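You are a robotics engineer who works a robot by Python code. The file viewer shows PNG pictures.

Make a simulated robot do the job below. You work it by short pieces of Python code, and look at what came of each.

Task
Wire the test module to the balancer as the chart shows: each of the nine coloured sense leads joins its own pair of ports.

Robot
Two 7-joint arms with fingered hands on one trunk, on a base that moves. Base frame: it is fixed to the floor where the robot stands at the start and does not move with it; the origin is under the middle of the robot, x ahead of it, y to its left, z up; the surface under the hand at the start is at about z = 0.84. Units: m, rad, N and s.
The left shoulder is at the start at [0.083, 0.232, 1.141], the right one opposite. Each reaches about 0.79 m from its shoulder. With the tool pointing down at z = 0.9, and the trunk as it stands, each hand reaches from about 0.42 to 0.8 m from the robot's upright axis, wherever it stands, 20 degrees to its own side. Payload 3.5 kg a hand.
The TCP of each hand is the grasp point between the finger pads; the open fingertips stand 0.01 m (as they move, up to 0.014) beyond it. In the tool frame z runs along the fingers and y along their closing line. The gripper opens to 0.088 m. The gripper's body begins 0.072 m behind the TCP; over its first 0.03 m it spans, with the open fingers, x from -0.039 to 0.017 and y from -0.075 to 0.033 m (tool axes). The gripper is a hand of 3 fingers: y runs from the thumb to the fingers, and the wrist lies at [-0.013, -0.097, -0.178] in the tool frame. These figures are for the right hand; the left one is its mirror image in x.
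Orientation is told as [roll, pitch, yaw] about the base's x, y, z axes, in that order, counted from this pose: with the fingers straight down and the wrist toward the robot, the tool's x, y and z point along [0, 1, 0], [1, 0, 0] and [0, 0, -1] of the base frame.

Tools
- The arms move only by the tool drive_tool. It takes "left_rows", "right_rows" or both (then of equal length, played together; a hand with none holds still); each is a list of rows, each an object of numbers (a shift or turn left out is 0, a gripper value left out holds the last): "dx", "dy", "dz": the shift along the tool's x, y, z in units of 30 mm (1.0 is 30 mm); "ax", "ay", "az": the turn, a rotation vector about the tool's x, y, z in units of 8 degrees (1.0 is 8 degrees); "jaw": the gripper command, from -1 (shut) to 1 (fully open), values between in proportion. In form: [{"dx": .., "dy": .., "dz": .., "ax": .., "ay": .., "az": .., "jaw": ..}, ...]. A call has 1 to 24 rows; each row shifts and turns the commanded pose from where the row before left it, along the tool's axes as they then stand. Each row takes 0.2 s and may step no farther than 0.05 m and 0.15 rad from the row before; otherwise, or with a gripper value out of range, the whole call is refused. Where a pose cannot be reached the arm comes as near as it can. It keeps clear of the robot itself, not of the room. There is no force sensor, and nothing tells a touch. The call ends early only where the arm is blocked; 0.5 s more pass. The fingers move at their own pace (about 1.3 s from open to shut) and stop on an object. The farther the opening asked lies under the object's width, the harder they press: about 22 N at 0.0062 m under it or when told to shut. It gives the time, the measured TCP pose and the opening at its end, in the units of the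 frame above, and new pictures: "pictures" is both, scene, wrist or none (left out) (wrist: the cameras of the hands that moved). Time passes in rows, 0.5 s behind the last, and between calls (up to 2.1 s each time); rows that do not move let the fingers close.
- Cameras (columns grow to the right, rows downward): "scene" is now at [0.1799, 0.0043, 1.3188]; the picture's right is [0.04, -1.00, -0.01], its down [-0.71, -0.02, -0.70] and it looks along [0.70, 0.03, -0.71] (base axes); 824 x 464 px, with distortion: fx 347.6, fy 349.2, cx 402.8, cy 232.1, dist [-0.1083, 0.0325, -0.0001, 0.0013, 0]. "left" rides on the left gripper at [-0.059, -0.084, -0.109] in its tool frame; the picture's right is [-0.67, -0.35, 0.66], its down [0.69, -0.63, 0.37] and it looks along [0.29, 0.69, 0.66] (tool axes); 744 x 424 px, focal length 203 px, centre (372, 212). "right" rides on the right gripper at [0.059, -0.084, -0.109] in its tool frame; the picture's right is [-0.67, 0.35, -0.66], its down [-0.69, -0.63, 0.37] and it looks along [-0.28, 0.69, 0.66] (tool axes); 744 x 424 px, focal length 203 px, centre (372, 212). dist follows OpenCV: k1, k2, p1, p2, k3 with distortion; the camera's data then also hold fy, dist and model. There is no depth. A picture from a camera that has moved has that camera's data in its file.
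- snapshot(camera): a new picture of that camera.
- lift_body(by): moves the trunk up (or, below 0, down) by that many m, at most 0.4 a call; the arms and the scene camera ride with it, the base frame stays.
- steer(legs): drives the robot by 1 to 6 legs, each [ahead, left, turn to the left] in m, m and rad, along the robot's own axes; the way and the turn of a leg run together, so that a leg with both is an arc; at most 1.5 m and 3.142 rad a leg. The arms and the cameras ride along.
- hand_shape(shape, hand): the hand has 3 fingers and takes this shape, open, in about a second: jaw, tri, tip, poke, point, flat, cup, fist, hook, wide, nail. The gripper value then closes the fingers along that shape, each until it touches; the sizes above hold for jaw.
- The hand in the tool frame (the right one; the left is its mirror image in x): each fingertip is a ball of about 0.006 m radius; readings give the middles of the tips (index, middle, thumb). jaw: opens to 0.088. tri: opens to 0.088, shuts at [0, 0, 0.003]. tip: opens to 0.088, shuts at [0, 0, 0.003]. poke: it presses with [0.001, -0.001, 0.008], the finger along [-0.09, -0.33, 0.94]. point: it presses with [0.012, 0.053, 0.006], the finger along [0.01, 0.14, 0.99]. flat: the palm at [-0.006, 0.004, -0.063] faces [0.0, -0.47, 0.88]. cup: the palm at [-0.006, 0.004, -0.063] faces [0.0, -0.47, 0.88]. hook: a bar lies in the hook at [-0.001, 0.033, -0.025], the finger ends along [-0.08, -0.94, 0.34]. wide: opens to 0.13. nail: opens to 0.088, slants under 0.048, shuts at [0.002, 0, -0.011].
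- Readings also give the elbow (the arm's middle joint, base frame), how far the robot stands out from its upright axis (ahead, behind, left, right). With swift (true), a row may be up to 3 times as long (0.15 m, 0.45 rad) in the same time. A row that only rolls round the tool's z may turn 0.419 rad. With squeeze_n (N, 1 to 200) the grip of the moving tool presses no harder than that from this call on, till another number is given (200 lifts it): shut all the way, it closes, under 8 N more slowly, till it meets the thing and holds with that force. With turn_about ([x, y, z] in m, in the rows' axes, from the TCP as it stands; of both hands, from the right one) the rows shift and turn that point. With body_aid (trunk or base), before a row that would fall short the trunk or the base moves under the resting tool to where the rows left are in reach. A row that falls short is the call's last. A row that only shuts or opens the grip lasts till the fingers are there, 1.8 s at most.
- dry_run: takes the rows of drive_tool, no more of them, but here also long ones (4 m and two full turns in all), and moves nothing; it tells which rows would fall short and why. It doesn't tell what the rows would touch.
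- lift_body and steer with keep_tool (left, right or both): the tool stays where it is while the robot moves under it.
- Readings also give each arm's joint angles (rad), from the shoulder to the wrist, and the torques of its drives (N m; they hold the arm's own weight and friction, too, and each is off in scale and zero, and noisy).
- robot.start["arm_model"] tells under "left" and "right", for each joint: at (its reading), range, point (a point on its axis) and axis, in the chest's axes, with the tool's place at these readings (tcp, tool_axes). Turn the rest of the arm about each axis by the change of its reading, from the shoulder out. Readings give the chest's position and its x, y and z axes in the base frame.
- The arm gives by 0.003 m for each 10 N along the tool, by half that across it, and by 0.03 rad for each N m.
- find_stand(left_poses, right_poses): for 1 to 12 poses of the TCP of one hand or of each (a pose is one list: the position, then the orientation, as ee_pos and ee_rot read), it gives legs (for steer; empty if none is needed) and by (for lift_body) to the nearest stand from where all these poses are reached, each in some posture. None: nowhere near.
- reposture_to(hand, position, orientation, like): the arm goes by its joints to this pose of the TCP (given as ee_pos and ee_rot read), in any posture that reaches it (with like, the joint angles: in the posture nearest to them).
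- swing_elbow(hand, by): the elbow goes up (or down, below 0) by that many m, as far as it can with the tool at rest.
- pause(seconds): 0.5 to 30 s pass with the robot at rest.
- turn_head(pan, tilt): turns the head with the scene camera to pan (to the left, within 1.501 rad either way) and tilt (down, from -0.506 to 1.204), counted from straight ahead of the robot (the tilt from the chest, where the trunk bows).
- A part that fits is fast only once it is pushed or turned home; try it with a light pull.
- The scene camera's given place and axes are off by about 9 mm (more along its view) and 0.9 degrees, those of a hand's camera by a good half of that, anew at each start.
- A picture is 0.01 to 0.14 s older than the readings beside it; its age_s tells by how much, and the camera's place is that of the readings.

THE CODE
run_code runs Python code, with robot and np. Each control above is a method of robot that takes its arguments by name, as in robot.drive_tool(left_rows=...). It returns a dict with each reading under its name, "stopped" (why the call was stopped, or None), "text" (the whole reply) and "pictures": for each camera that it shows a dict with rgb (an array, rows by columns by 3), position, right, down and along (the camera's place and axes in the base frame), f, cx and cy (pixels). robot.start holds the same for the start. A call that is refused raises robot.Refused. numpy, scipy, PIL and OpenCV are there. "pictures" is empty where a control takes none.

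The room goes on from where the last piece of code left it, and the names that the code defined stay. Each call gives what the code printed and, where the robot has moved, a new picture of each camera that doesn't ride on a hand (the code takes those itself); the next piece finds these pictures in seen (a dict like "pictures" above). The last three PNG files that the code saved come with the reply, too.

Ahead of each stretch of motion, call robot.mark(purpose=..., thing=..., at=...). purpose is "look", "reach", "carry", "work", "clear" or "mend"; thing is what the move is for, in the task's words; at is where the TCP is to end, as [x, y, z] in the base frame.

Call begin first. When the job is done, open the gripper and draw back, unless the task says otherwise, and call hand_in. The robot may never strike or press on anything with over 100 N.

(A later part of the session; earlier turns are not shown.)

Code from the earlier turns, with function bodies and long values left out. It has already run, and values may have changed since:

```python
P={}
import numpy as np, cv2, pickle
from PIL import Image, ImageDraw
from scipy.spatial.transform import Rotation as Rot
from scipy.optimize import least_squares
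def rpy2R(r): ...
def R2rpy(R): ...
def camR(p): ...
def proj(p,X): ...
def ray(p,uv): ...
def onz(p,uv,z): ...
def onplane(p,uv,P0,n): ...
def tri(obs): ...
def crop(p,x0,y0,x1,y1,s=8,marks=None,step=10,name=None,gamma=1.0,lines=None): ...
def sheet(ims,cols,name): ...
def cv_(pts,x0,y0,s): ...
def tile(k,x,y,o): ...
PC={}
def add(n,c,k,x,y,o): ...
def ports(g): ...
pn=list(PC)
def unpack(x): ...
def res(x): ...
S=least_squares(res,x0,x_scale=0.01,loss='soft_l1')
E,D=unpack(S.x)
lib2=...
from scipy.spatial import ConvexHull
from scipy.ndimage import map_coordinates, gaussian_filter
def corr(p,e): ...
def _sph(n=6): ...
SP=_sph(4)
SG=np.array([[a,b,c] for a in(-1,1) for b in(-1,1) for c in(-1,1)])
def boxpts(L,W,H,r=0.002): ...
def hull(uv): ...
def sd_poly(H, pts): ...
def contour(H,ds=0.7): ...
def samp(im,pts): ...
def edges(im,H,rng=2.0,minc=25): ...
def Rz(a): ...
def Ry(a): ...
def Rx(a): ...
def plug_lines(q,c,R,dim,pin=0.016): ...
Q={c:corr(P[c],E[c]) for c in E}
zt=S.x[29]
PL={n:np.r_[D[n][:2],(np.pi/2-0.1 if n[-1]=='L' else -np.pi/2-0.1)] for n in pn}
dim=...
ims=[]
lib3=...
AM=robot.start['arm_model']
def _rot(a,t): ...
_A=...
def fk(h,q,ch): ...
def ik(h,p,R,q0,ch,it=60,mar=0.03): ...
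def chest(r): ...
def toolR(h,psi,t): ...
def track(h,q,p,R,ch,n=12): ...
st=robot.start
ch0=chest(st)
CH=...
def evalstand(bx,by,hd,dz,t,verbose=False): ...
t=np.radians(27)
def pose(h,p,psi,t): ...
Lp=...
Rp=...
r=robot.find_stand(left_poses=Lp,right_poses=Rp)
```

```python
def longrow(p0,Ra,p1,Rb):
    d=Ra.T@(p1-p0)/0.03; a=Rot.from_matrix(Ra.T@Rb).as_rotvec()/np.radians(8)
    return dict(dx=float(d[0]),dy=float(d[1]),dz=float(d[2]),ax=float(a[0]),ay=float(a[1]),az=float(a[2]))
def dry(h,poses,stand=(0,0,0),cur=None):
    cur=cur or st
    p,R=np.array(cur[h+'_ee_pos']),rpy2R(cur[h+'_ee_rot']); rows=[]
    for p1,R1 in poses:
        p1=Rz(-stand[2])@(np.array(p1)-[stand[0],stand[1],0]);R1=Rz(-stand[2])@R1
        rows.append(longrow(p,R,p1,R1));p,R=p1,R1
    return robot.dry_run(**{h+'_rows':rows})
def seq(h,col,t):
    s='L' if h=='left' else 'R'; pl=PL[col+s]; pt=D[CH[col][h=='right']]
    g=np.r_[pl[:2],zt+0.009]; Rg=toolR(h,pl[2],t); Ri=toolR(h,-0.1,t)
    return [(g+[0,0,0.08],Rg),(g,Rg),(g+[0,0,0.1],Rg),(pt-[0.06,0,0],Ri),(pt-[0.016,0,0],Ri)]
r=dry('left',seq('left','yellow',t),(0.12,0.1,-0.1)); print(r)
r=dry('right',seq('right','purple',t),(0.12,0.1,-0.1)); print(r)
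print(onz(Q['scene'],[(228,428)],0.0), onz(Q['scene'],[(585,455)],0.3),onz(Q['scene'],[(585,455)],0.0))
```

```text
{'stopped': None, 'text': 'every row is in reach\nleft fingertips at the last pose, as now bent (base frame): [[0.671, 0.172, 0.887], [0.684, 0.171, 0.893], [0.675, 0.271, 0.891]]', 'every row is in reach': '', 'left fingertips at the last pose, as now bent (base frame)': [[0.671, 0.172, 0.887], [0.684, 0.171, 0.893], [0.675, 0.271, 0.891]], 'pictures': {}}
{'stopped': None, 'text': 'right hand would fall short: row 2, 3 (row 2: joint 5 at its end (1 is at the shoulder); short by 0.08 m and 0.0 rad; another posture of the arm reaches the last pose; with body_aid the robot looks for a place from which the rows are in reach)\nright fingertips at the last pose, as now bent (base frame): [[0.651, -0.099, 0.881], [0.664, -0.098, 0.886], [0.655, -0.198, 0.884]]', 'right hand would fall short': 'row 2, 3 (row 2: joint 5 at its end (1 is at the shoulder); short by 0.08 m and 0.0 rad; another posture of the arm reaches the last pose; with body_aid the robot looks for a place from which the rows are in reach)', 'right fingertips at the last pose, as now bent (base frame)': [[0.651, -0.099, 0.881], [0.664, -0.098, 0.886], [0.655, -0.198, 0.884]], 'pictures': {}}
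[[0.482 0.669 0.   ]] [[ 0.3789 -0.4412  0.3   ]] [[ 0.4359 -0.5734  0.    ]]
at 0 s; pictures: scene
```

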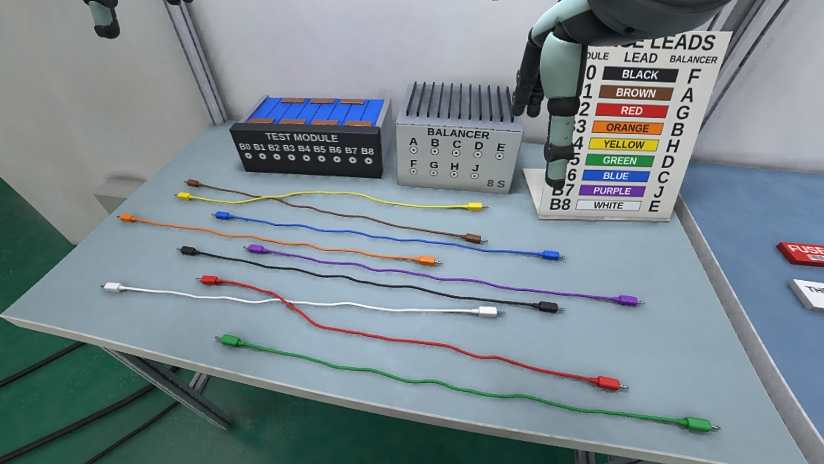

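```python
import time,re
t0=time.time()
for stand in[(0.12,0.1,-0.1),(0.12,0.05,-0.1),(0.15,0.08,-0.1),(0,0,-0.1),(-0.1,-0.02,-0.1)]:
    print(stand)
    for col in CH:
        o=[]
        for h in('left','right'):
            tx=dry(h,seq(h,col,t),stand)['text'].split('\n')[0]
            o.append('ok' if 'every row' in tx else re.sub(r'\(1 is at the shoulder\)|.*fall short: ','',tx)[:75])
        print('  ',col,o)
print(time.time()-t0)
```

```text
(0.12, 0.1, -0.1)
   black ['ok', 'row 1, 2, 3 (row 1: joint 3, 4 at its end ; short by 0.065 m and 0.105 rad;']
   brown ['ok', 'ok']
   red ['row 1, 2, 3, 4 (row 1: joint 4 at its end ; short by 0.096 m and 0.14 rad; ', 'row 1, 2, 3, 4 (row 1: joint 4 at its end ; short by 0.234 m and 0.297 rad;']
   orange ['ok', 'ok']
   yellow ['ok', 'ok']
   green ['row 1, 2, 3, 4 (row 1: joint 4 at its end ; short by 0.191 m and 0.227 rad;', 'row 1, 2, 3, 4 (row 1: joint 4 at its end ; short by 0.324 m and 0.332 rad;']
   blue ['ok', 'ok']
   purple ['ok', 'row 2, 3 (row 2: joint 5 at its end ; short by 0.08 m and 0.0 rad; another ']
   white ['ok', 'row 3 (row 3: joint 3, 4 at its end ; short by 0.021 m and 0.017 rad; anoth']
(0.12, 0.05, -0.1)
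   black ['ok', 'ok']
   brown ['ok', 'ok']
   red ['row 1, 2, 3, 4 (row 1: joint 4 at its end ; short by 0.099 m and 0.122 rad;', 'row 1, 2, 3, 4 (row 1: joint 4 at its end ; short by 0.208 m and 0.297 rad;']
   orange ['ok', 'ok']
   yellow ['ok', 'ok']
   green ['row 1, 2, 3, 4 (row 1: joint 4 at its end ; short by 0.196 m and 0.227 rad;', 'row 1, 2, 3, 4 (row 1: joint 4 at its end ; short by 0.296 m and 0.332 rad;']
   blue ['ok', 'ok']
   purple ['ok', 'row 2, 3 (row 2: joint 3, 5 at its end ; short by 0.069 m and 0.0 rad; anot']
   white ['ok', 'ok']
(0.15, 0.08, -0.1)
   black ['ok', 'row 1, 2, 3, 4 (row 1: joint 4 at its end ; short by 0.124 m and 0.192 rad;']
   brown ['ok', 'ok']
   red ['row 1, 2, 3, 4 (row 1: joint 4 at its end ; short by 0.136 m and 0.175 rad;', 'row 1, 2, 3, 4 (row 1: joint 4 at its end ; short by 0.245 m and 0.332 rad;']
   orange ['ok', 'ok']
   yellow ['ok', 'ok']
   green ['row 1, 2, 3, 4 (row 1: joint 4 at its end ; short by 0.214 m and 0.244 rad;', 'row 1, 2, 3, 4 (row 1: joint 4 at its end ; short by 0.332 m and 0.332 rad;']
   blue ['ok', 'ok']
   purple ['ok', 'row 1, 2, 3, 4 (row 1: joint 3, 4 at its end ; short by 0.145 m and 0.175 r']
   white ['row 4, 5 (row 4: joint 1, 2 at its end ; short by 0.114 m and 0.367 rad; an', 'row 1, 2, 3, 4 (row 1: joint 1, 4 at its end ; short by 0.079 m and 0.14 ra']
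(0, 0, -0.1)
   black ['row 4, 5 (row 4: the arm is stretched; short by 0.054 m and 0.384 rad; no c', 'row 4, 5 (row 4: joint 7 at its end ; short by 0.091 m and 0.454 rad; the l']
   brown ['row 1, 2, 3, 4, 5 (row 1: the arm is stretched; short by 0.06 m and 0.052 r', 'row 4, 5 (row 4: joint 7 at its end ; short by 0.06 m and 0.698 rad; no cle']
   red ['row 4, 5 (row 4: the arm is stretched; short by 0.035 m and 0.227 rad; no c', 'row 4, 5 (row 4: joint 3 at its end ; short by 0.011 m and 0.035 rad; the l']
   orange ['row 4, 5 (row 4: the arm is stretched; short by 0.092 m and 0.401 rad; no c', 'row 4, 5 (row 4: joint 7 at its end ; short by 0.053 m and 0.559 rad; the l']
   yellow ['row 2, 4, 5 (row 2: the arm is stretched; short by 0.029 m and 0.0 rad; the', 'row 1, 2, 3, 4, 5 (row 1: joint 7 at its end ; short by 0.005 m and 0.0 rad']
   green ['row 1, 2, 3, 4, 5 (row 1: joint 4 at its end ; short by 0.089 m and 0.105 r', 'row 1, 2, 3, 4, 5 (row 1: joint 4 at its end ; short by 0.186 m and 0.262 r']
   blue ['row 4, 5 (row 4: the arm is stretched; short by 0.015 m and 0.087 rad; the ', 'row 4, 5 (row 4: joint 7 at its end ; short by 0.076 m and 0.593 rad; the l']
   purple ['row 4, 5 (row 4: the arm is stretched; short by 0.006 m and 0.035 rad; the ', 'row 5 (row 5: the arm is stretched; short by 0.034 m and 0.0 rad; the last ']
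   white ['row 4, 5 (row 4: the arm is stretched; short by 0.006 m and 0.017 rad; the ', 'row 5 (row 5: the arm is stretched; short by 0.024 m and 0.0 rad; the last ']
(-0.1, -0.02, -0.1)
   black ['row 4, 5 (row 4: the arm is stretched; short by 0.123 m and 0.873 rad; no c', 'row 4, 5 (row 4: joint 7 at its end ; short by 0.161 m and 0.803 rad; no cl']
   brown ['row 1, 2, 3, 4, 5 (row 1: the arm is stretched; short by 0.197 m and 0.157 ', 'row 1, 2, 3, 4, 5 (row 1: the arm is stretched; short by 0.059 m and 0.07 r']
   red ['row 4, 5 (row 4: the arm is stretched; short by 0.103 m and 0.628 rad; no c', 'row 4, 5 (row 4: joint 7 at its end ; short by 0.161 m and 0.646 rad; no cl']
   orange ['row 1, 2, 3, 4, 5 (row 1: the arm is stretched; short by 0.117 m and 0.087 ', "row 1, 2, 3, 4, 5 (row 1: the arm would meet the robot's body; short by 0.0"]
   yellow ['row 1, 2, 3, 4, 5 (row 1: the arm is stretched; short by 0.138 m and 0.105 ', 'row 1, 2, 3, 4, 5 (row 1: joint 7 at its end ; short by 0.119 m and 0.122 r']
   green ['row 4, 5 (row 4: the arm is stretched; short by 0.092 m and 0.384 rad; no c', 'row 4, 5 (row 4: joint 7 at its end ; short by 0.176 m and 0.611 rad; no cl']
   blue ['row 2, 3, 4, 5 (row 2: the arm is stretched; short by 0.06 m and 0.0 rad; n', 'row 4, 5 (row 4: joint 7 at its end ; short by 0.137 m and 1.065 rad; no cl']
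   purple ['row 4, 5 (row 4: the arm is stretched; short by 0.088 m and 0.576 rad; no c', 'row 4, 5 (row 4: joint 7 at its end ; short by 0.159 m and 0.82 rad; no cle']
   white ['row 4, 5 (row 4: the arm is stretched; short by 0.139 m and 0.436 rad; no c', 'row 4, 5 (row 4: joint 7 at its end ; short by 0.117 m and 0.716 rad; no cl']
35.266592264175415
at 0 s; pictures: scene
```

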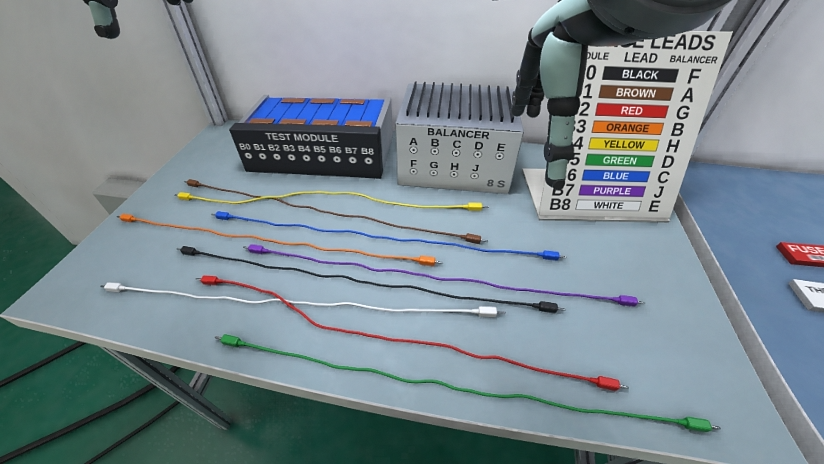

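```python
bl=tri([(Q['scene'],(539.3,219)),(Q['left'],(599,95)),(Q['right'],(364,241))]);print(bl)
br=onz(Q['scene'],(669,221),zt)[0];bl=onz(Q['scene'],(539.3,219),zt)[0];print(bl,br)
u=(br-bl)/np.linalg.norm(br-bl)
print('top right',onplane(Q['scene'],(732,31),br,u))
print('left edge',onplane(Q['left'],(563,0),bl,u),onplane(Q['scene'],(546,180),bl,u))
print('foot rear left',onz(Q['scene'],(523,169),zt))
crop(P['left'],520,0,744,110,6,name='a.png')
crop(P['right'],320,130,744,424,4,name='b.png',step=20)
```

```text
(array([ 0.6934, -0.2424,  0.8375]), [array([0.4, 0.2]), array([0.2, 0.3]), array([ 0.2, -0.4])])
[ 0.6879 -0.2389  0.8432] [ 0.6877 -0.5105  0.8432]
top right [[ 0.8049 -0.5106  1.163 ]]
left edge [[ 0.7663 -0.2389  1.0492]] [[ 0.7151 -0.2389  0.9188]]
foot rear left [[ 0.8562 -0.2417  0.8432]]
at 0 s; pictures: a.png, b.png
```

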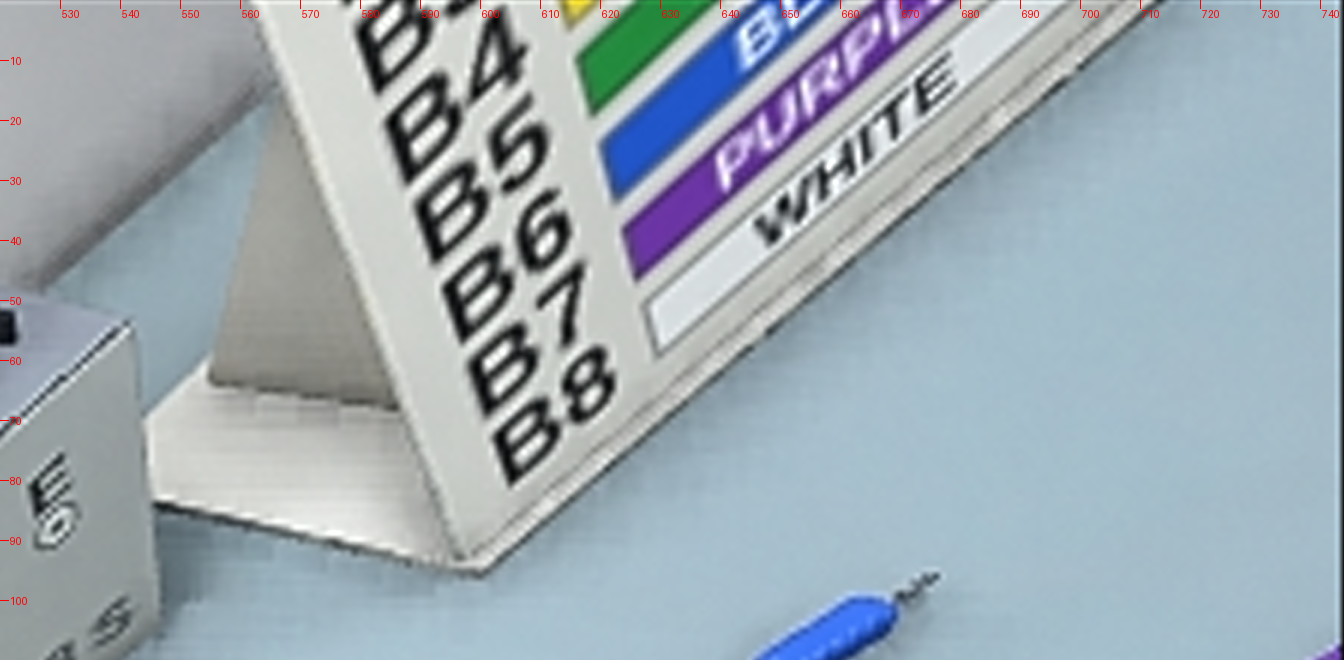

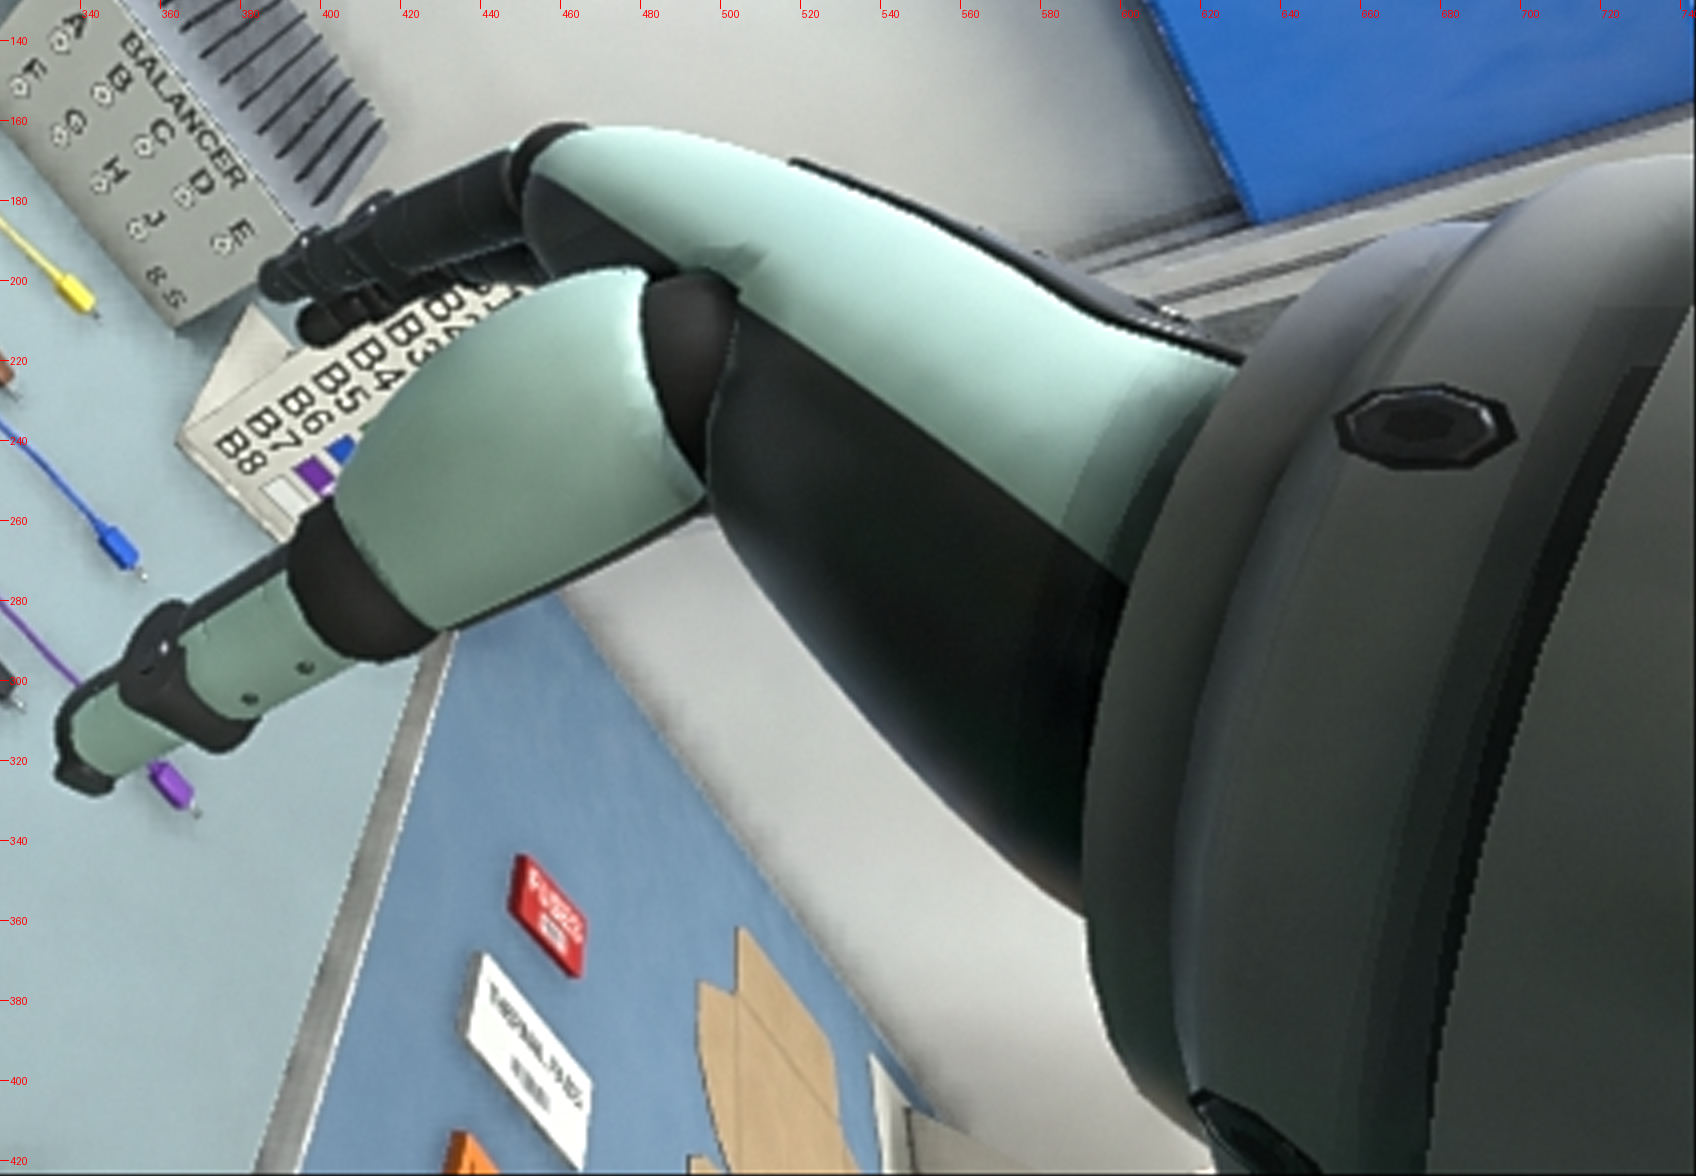

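```python
LOG=[]   # all pictures with readings
CUR=dict(st)
def keep(r):
    global CUR
    if 'left_ee_pos' in r: CUR={k:v for k,v in r.items() if k!='pictures'}
    if r.get('stopped'): print('STOPPED:',r['stopped'])
    return r
STAND=0
def snap(tag,cams=('scene','left','right')):
    pics={c:robot.snapshot(camera=c)['pictures'][c] for c in cams}
    LOG.append(dict(tag=tag,pics=pics,rd=dict(CUR),stand=STAND)); return pics
LOG.append(dict(tag='start',pics=P,rd=dict(CUR),stand=0))
def show(keys=('ee_pos','ee_rot','finger_gap','fingertips','joint angles','elbow')):
    for h in('left','right'): print(h,{k:CUR[h+'_'+k] for k in keys})
    print('t',CUR['time'],CUR['robot x, y, heading'],CUR['chest position'],CUR['stands out'])
robot.mark(purpose='reach',thing='yellow sense lead',at=[0.746,0.525,0.852])
keep(robot.hand_shape(shape='tip',hand='left')); keep(robot.hand_shape(shape='tip',hand='right')); show()
r=keep(robot.steer(legs=[[0.12,0.065,-0.1]])); STAND=1; show()
pics=snap('stand1')
for c in('left','right'): Image.fromarray(pics[c]['rgb']).resize((1488,848),Image.LANCZOS).save(c+'.png')
print({k:v for k,v in pics['scene'].items() if k!='rgb'})
```

```text
left {'ee_pos': [0.4765, 0.2173, 1.2614], 'ee_rot': [-0.002, 0.003, -0.001], 'finger_gap': 0.088, 'fingertips': [[0.0001, 0.049, 0.0022], [0.0079, -0.0028, -0.0393], [-0.0001, -0.0495, 0.0014]], 'joint angles': [2.091, 1.328, -1.004, 1.756, 2.388, -2.185, 1.695], 'elbow': [0.2585, 0.4361, 1.2835]}
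right {'ee_pos': [0.424, -0.0867, 1.1765], 'ee_rot': [0.002, 0.003, 0.0], 'finger_gap': 0.0881, 'fingertips': [[0.0002, 0.0487, 0.0024], [-0.0078, -0.0026, -0.0353], [-0.0002, -0.0497, 0.0006]], 'joint angles': [2.332, 1.141, -1.363, 2.082, -2.068, 1.857, -2.267], 'elbow': [0.2696, -0.3806, 1.3267]}
t 1.8 [0.0005, 0.0017, 0.006] [0.0245, 0.0003, 1.1223] [0.534, 0.23, 0.506, 0.44]
left {'ee_pos': [0.6214, 0.2281, 1.2594], 'ee_rot': [-0.003, 0.005, -0.099], 'finger_gap': 0.088, 'fingertips': [[0.0001, 0.049, 0.0022], [0.0079, -0.0028, -0.0393], [-0.0001, -0.0495, 0.0014]], 'joint angles': [2.091, 1.326, -1.004, 1.754, 2.388, -2.185, 1.695], 'elbow': [0.4219, 0.4663, 1.285]}
right {'ee_pos': [0.5385, -0.068, 1.1746], 'ee_rot': [0.0, 0.005, -0.098], 'finger_gap': 0.0881, 'fingertips': [[0.0002, 0.0487, 0.0024], [-0.0077, -0.0034, -0.0391], [-0.0002, -0.0497, 0.0006]], 'joint angles': [2.332, 1.141, -1.365, 2.08, -2.068, 1.857, -2.269], 'elbow': [0.3549, -0.3467, 1.326]}
t 3.6 [0.1203, 0.0586, -0.102] [0.151, 0.0576, 1.1232] [0.537, 0.256, 0.507, 0.439]
{'position': array([0.3054, 0.0465, 1.3182]), 'right': array([-0.0606, -0.9981, -0.0056]), 'down': array([-0.7125,  0.0472, -0.7   ]), 'along': array([ 0.699 , -0.0384, -0.7141]), 'f': 347.6, 'cx': 402.8, 'cy': 232.1, 'fy': 349.2, 'dist': array([-0.1083,  0.0325, -0.0001,  0.0013,  0.    ]), 'model': 'radial', 'age_s': 0.087}
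at 4 s; pictures: scene, left.png, right.png
```

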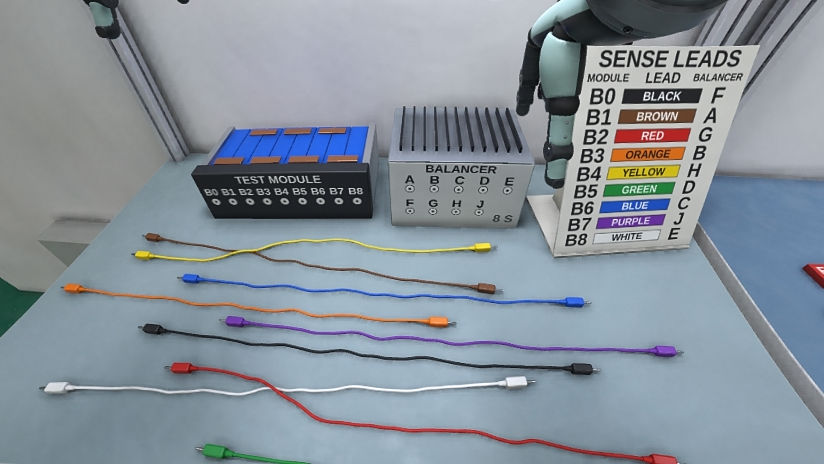

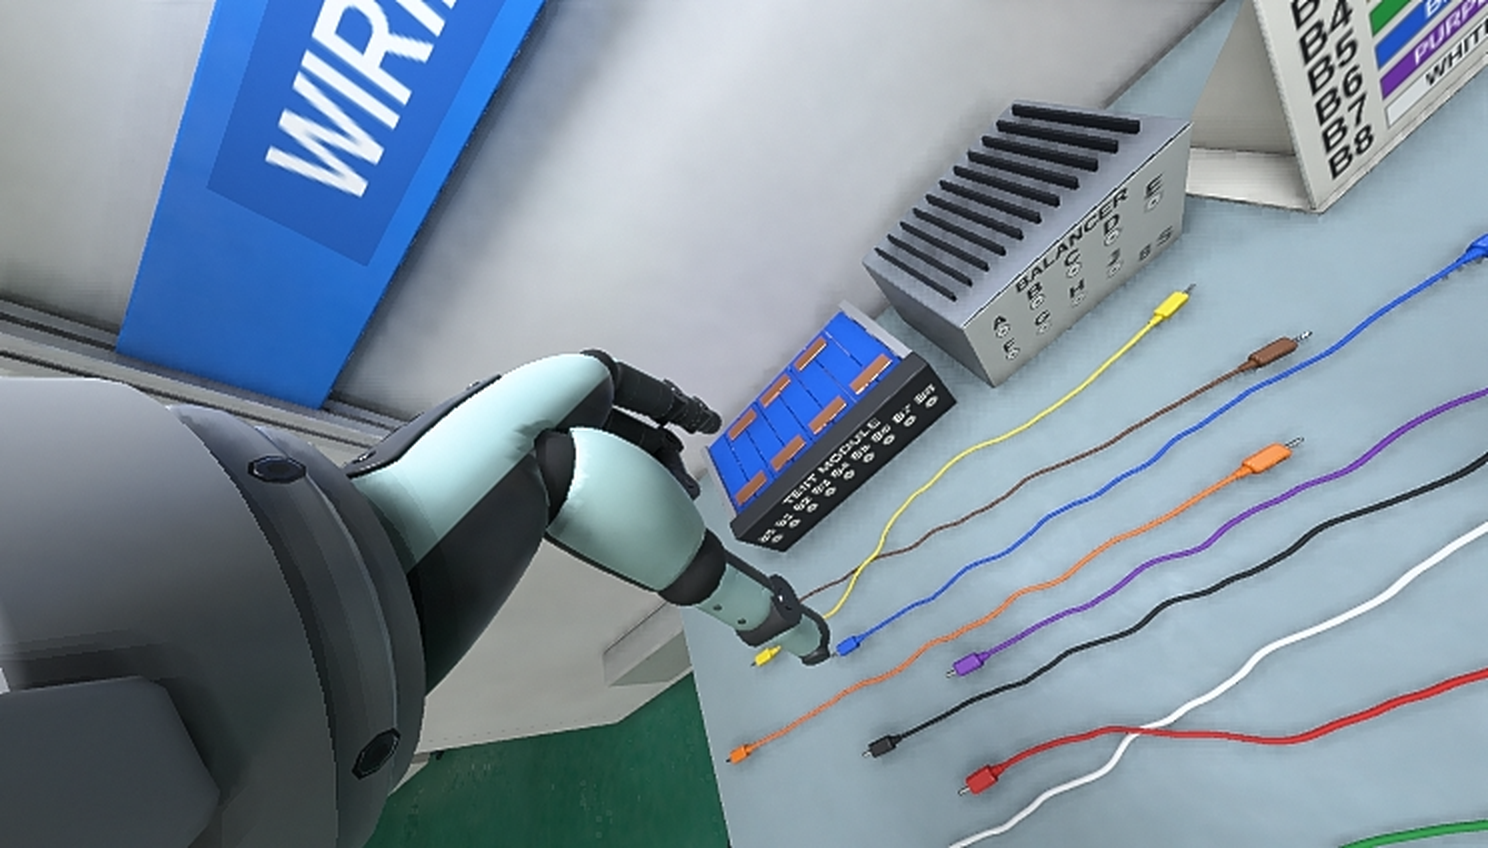

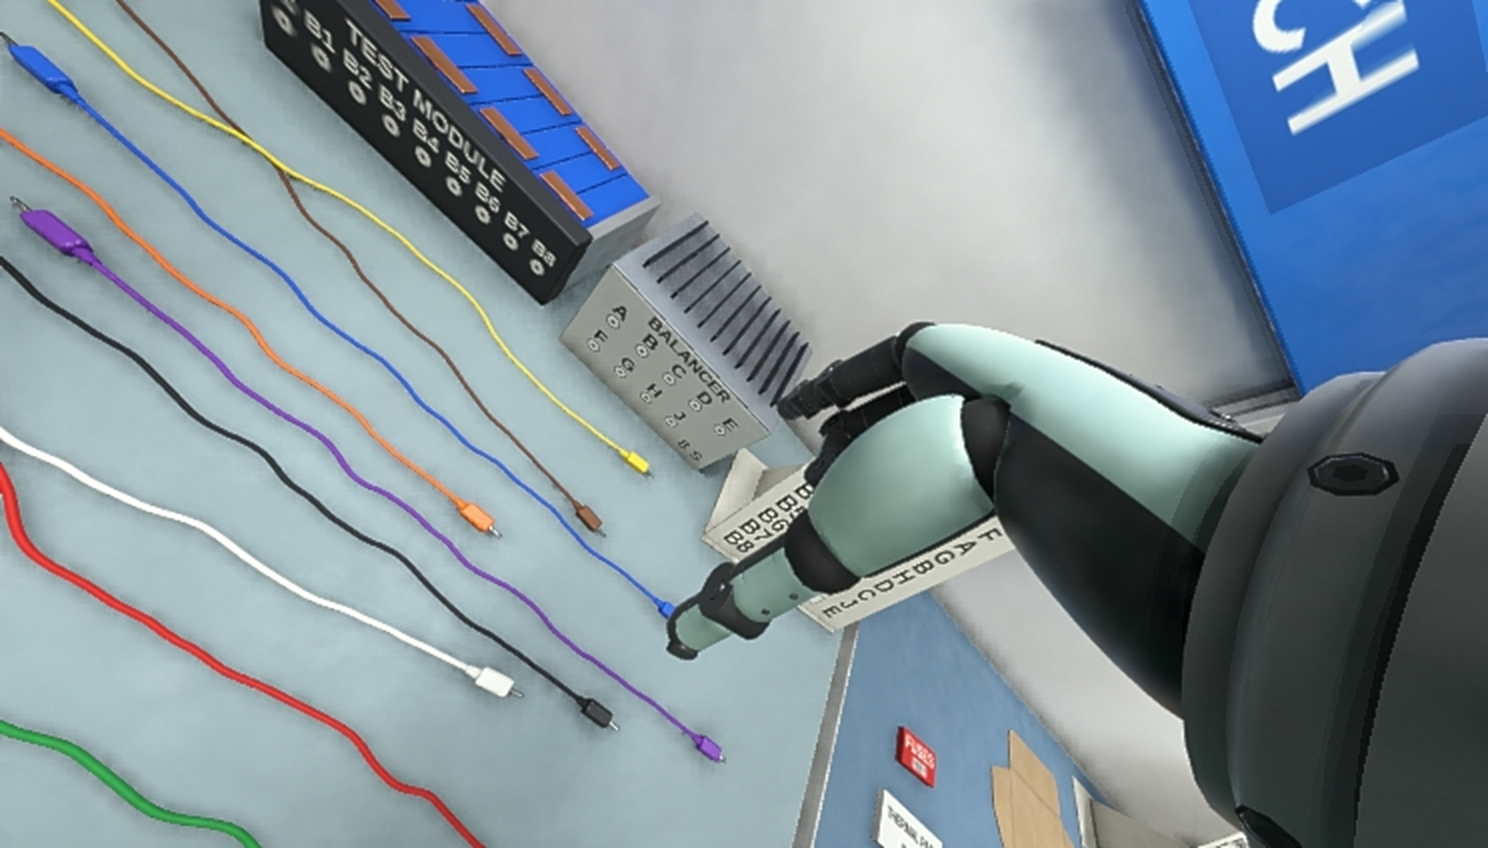

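```python
lib4=r'''
from scipy.spatial.transform import Slerp
from scipy.interpolate import PchipInterpolator
def cur(h): return np.array(CUR[h+'_ee_pos']),rpy2R(CUR[h+'_ee_rot'])
def jawv(w): return float(np.clip(2*w/0.088-1,-1,1))
def mkpath(start,wps,knots=None):
    W=[start]+list(wps)
    if knots is None:
        d=[max(np.linalg.norm(b[0]-a[0])/0.045,Rot.from_matrix(a[1].T@b[1]).magnitude()/0.135,1e-3) for a,b in zip(W,W[1:])]
        knots=np.r_[0,np.cumsum(d)]/sum(d)
    ps=PchipInterpolator(knots,np.array([w[0] for w in W])); sl=Slerp(knots,Rot.from_matrix([w[1] for w in W]))
    return lambda s:(ps(np.clip(s,0,1)),sl(np.clip(s,0,1)).as_matrix())
def mkrows(paths,n=None,jaw={},vmax=0.045,ease=0.5,nmin=1):
    for N in ([n] if n else range(nmin,200)):
        u=np.linspace(0,1,N+1); s=(1-ease)*u+ease*(3*u*u-2*u**3); out={};ok=True
        for h,f in paths.items():
            Ps=[f(x) for x in s]; rows=[]
            for a,b in zip(Ps,Ps[1:]):
                if np.linalg.norm(b[0]-a[0])>vmax or Rot.from_matrix(a[1].T@b[1]).magnitude()>0.145: ok=False
                rows.append(longrow(a[0],a[1],b[0],b[1]))
            if h in jaw: rows[0]['jaw']=jaw[h]
            out[h+'_rows']=rows
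        if ok or n: return out
def longrow(p0,Ra,p1,Rb):
    d=Ra.T@(p1-p0)/0.03; a=Rot.from_matrix(Ra.T@Rb).as_rotvec()/np.radians(8)
    return dict(dx=float(d[0]),dy=float(d[1]),dz=float(d[2]),ax=float(a[0]),ay=float(a[1]),az=float(a[2]))
def play(rows,check=True,**kw):
    N=len(next(iter(rows.values()))); k=int(np.ceil(N/24)); m=int(np.ceil(N/k))
    for i in range(0,N,m):
        part={a:v[i:i+m] for a,v in rows.items()}
        if check:
            tx=robot.dry_run(**part)['text']
            if 'every row' not in tx: print(tx); raise RuntimeError('dry run')
        r=keep(robot.drive_tool(**part,**kw))
        if r.get('stopped'): print(r['text']); raise RuntimeError('stopped')
    return r
def go(wps,n=None,jaw={},vmax=0.045,ease=0.5,knots=None,check=True,nmin=1,**kw):
    rows=mkrows({h:mkpath(cur(h),w,knots) for h,w in wps.items()},n,jaw,vmax,ease,nmin)
    r=play(rows,check,**kw)
    for h,w in wps.items():
        p,R=cur(h); print(h,'rows',len(rows[h+'_rows']),'err mm',np.round((p-w[-1][0])*1000,1),'deg',np.round(np.degrees(Rot.from_matrix(R@w[-1][1].T).as_rotvec()),2),'gap',CUR[h+'_finger_gap'])
    return r
def rel(steps,n=1,jaw={},check=False,**kw):
    # shifts in base axes, relative to the commanded pose
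    rows={}
    for h,d in steps.items():
        R=cur(h)[1]; v=R.T@np.array(d,float)/0.03/n
        rows[h+'_rows']=[dict(dx=float(v[0]),dy=float(v[1]),dz=float(v[2])) for i in range(n)]
        if h in jaw: rows[h+'_rows'][0]['jaw']=jaw[h]
    return play(rows,check,**kw)
def big(p,name,s=2): Image.fromarray(p['rgb']).resize((p['rgb'].shape[1]*s,p['rgb'].shape[0]*s),Image.LANCZOS).save(name)
'''
open('lib4.py','w').write(lib4); exec(lib4)
TILT=np.radians(30)
pl=PL['yellowL'];pr=PL['yellowR']
TL=(np.r_[pl[:2],zt+0.075],toolR('left',pl[2],TILT)); TR=(np.r_[pr[0]-0.012,pr[1],zt+0.075],toolR('right',pr[2],TILT))
robot.mark(purpose='reach',thing='yellow sense lead, both plugs',at=[float(v) for v in TL[0]])
go({'left':[TL],'right':[TR]},jaw={'left':jawv(0.034),'right':jawv(0.034)}); show()
pics=snap('hover yellow'); big(pics['left'],'left.png');big(pics['right'],'right.png')
```

```text
left rows 14 err mm [-0.4  0.2  4. ] deg [-0.   -0.12 -0.11] gap 0.0331
right rows 14 err mm [-3.7  0.5  0.7] deg [ 0.21 -0.   -0.15] gap 0.0337
left {'ee_pos': [0.7453, 0.5252, 0.9222], 'ee_rot': [0.524, -0.002, -0.216], 'finger_gap': 0.0331, 'fingertips': [[-0.0005, 0.0229, 0.0018], [0.0077, -0.0026, -0.0398], [-0.0003, -0.0243, 0.0042]], 'joint angles': [1.005, 1.559, -0.99, 1.627, 1.173, -1.019, 0.644], 'elbow': [0.3603, 0.5576, 1.1425]}
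right {'ee_pos': [0.7008, -0.111, 0.9189], 'ee_rot': [-0.52, 0.0, -0.003], 'finger_gap': 0.0337, 'fingertips': [[-0.0002, 0.0227, 0.0033], [-0.0079, -0.0028, -0.0403], [-0.0005, -0.0242, 0.003]], 'joint angles': [1.937, 0.656, -1.847, 1.621, -2.585, 1.599, -2.344], 'elbow': [0.4643, -0.254, 1.2091]}
t 7.4 [0.12, 0.0585, -0.102] [0.147, 0.0577, 1.1239] [0.633, 0.256, 0.584, 0.347]
at 7 s; pictures: scene, left.png, right.png
```

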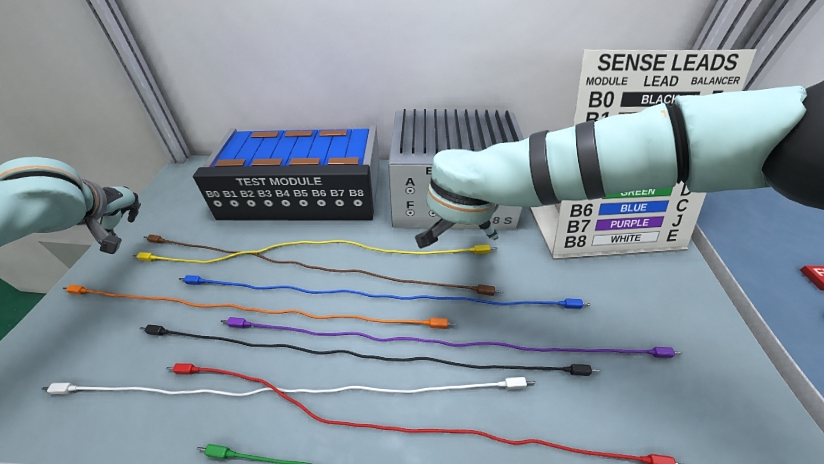

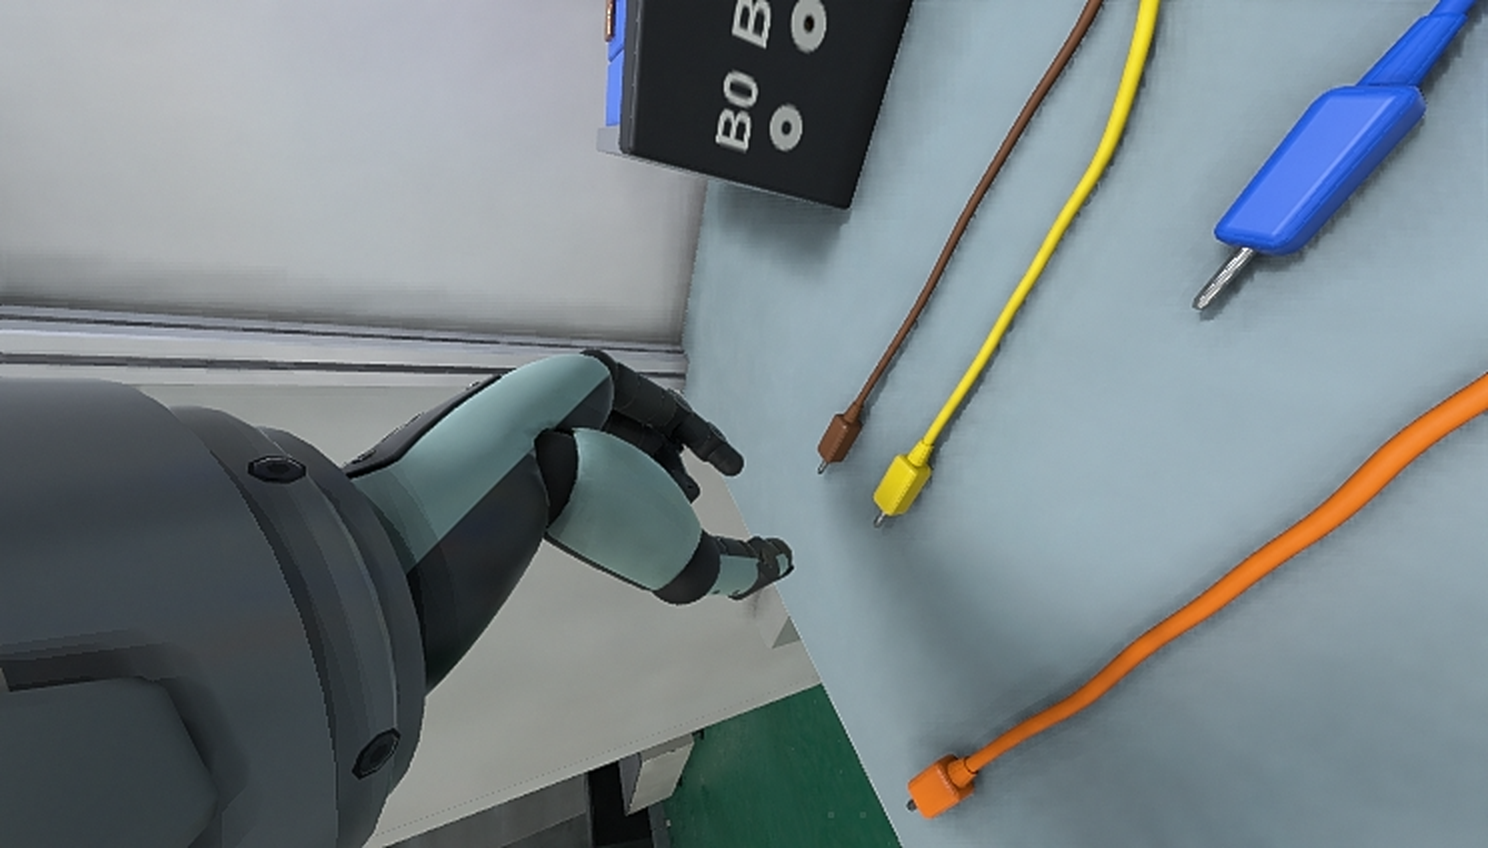

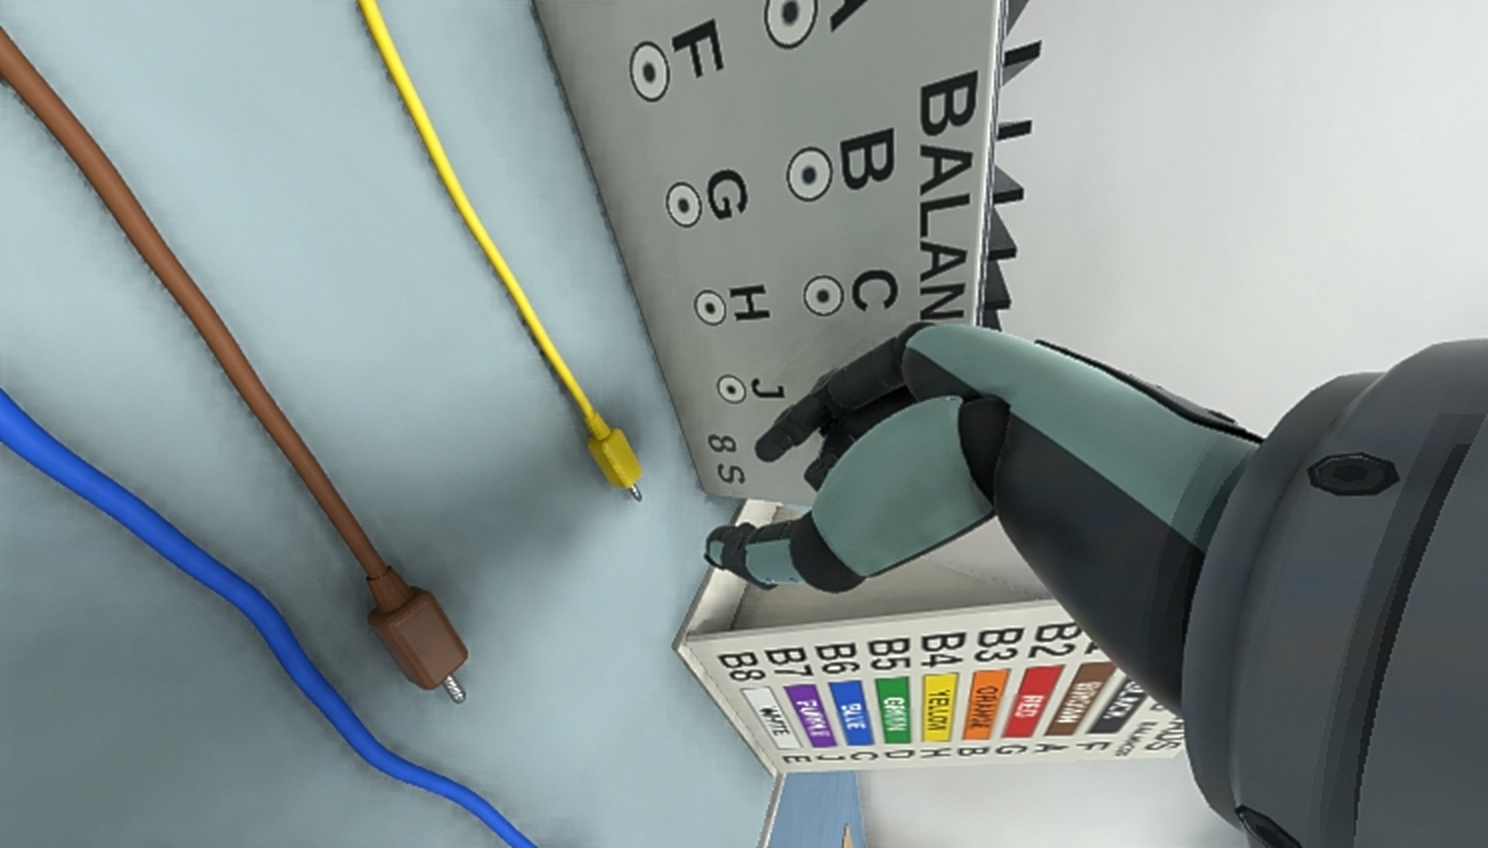

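```python
G=S.x[18:29].copy()
def rectify(q,c,yaw,w,h,res=0.0002):
    u=np.array([np.sin(yaw),-np.cos(yaw),0]); a=np.arange(-w,w,res); b=np.arange(h,-h,-res)
    A,B=np.meshgrid(a,b); X=c+A[...,None]*u+B[...,None]*np.array([0,0,1.])
    uv=proj(q,X.reshape(-1,3)).reshape(A.shape+(2,)).astype(np.float32)
    return cv2.remap(q['rgb'],uv[...,0],uv[...,1],cv2.INTER_CUBIC)
qr=corr(pics['right'],E['right']);ql=corr(pics['left'],E['left'])
a=rectify(qr,(D['B']+D['G'])/2,G[9],0.07,0.05); b=rectify(ql,(D['B0']+D['B1'])/2,G[3],0.05,0.05)
sheet([Image.fromarray(a),Image.fromarray(b)],2,'a.png')
crop(pics['left'],585,0,744,170,7,name='b.png')
crop(pics['right'],160,200,420,370,6,name='c.png')
```

```text
at 7 s; pictures: a.png, b.png, c.png
```

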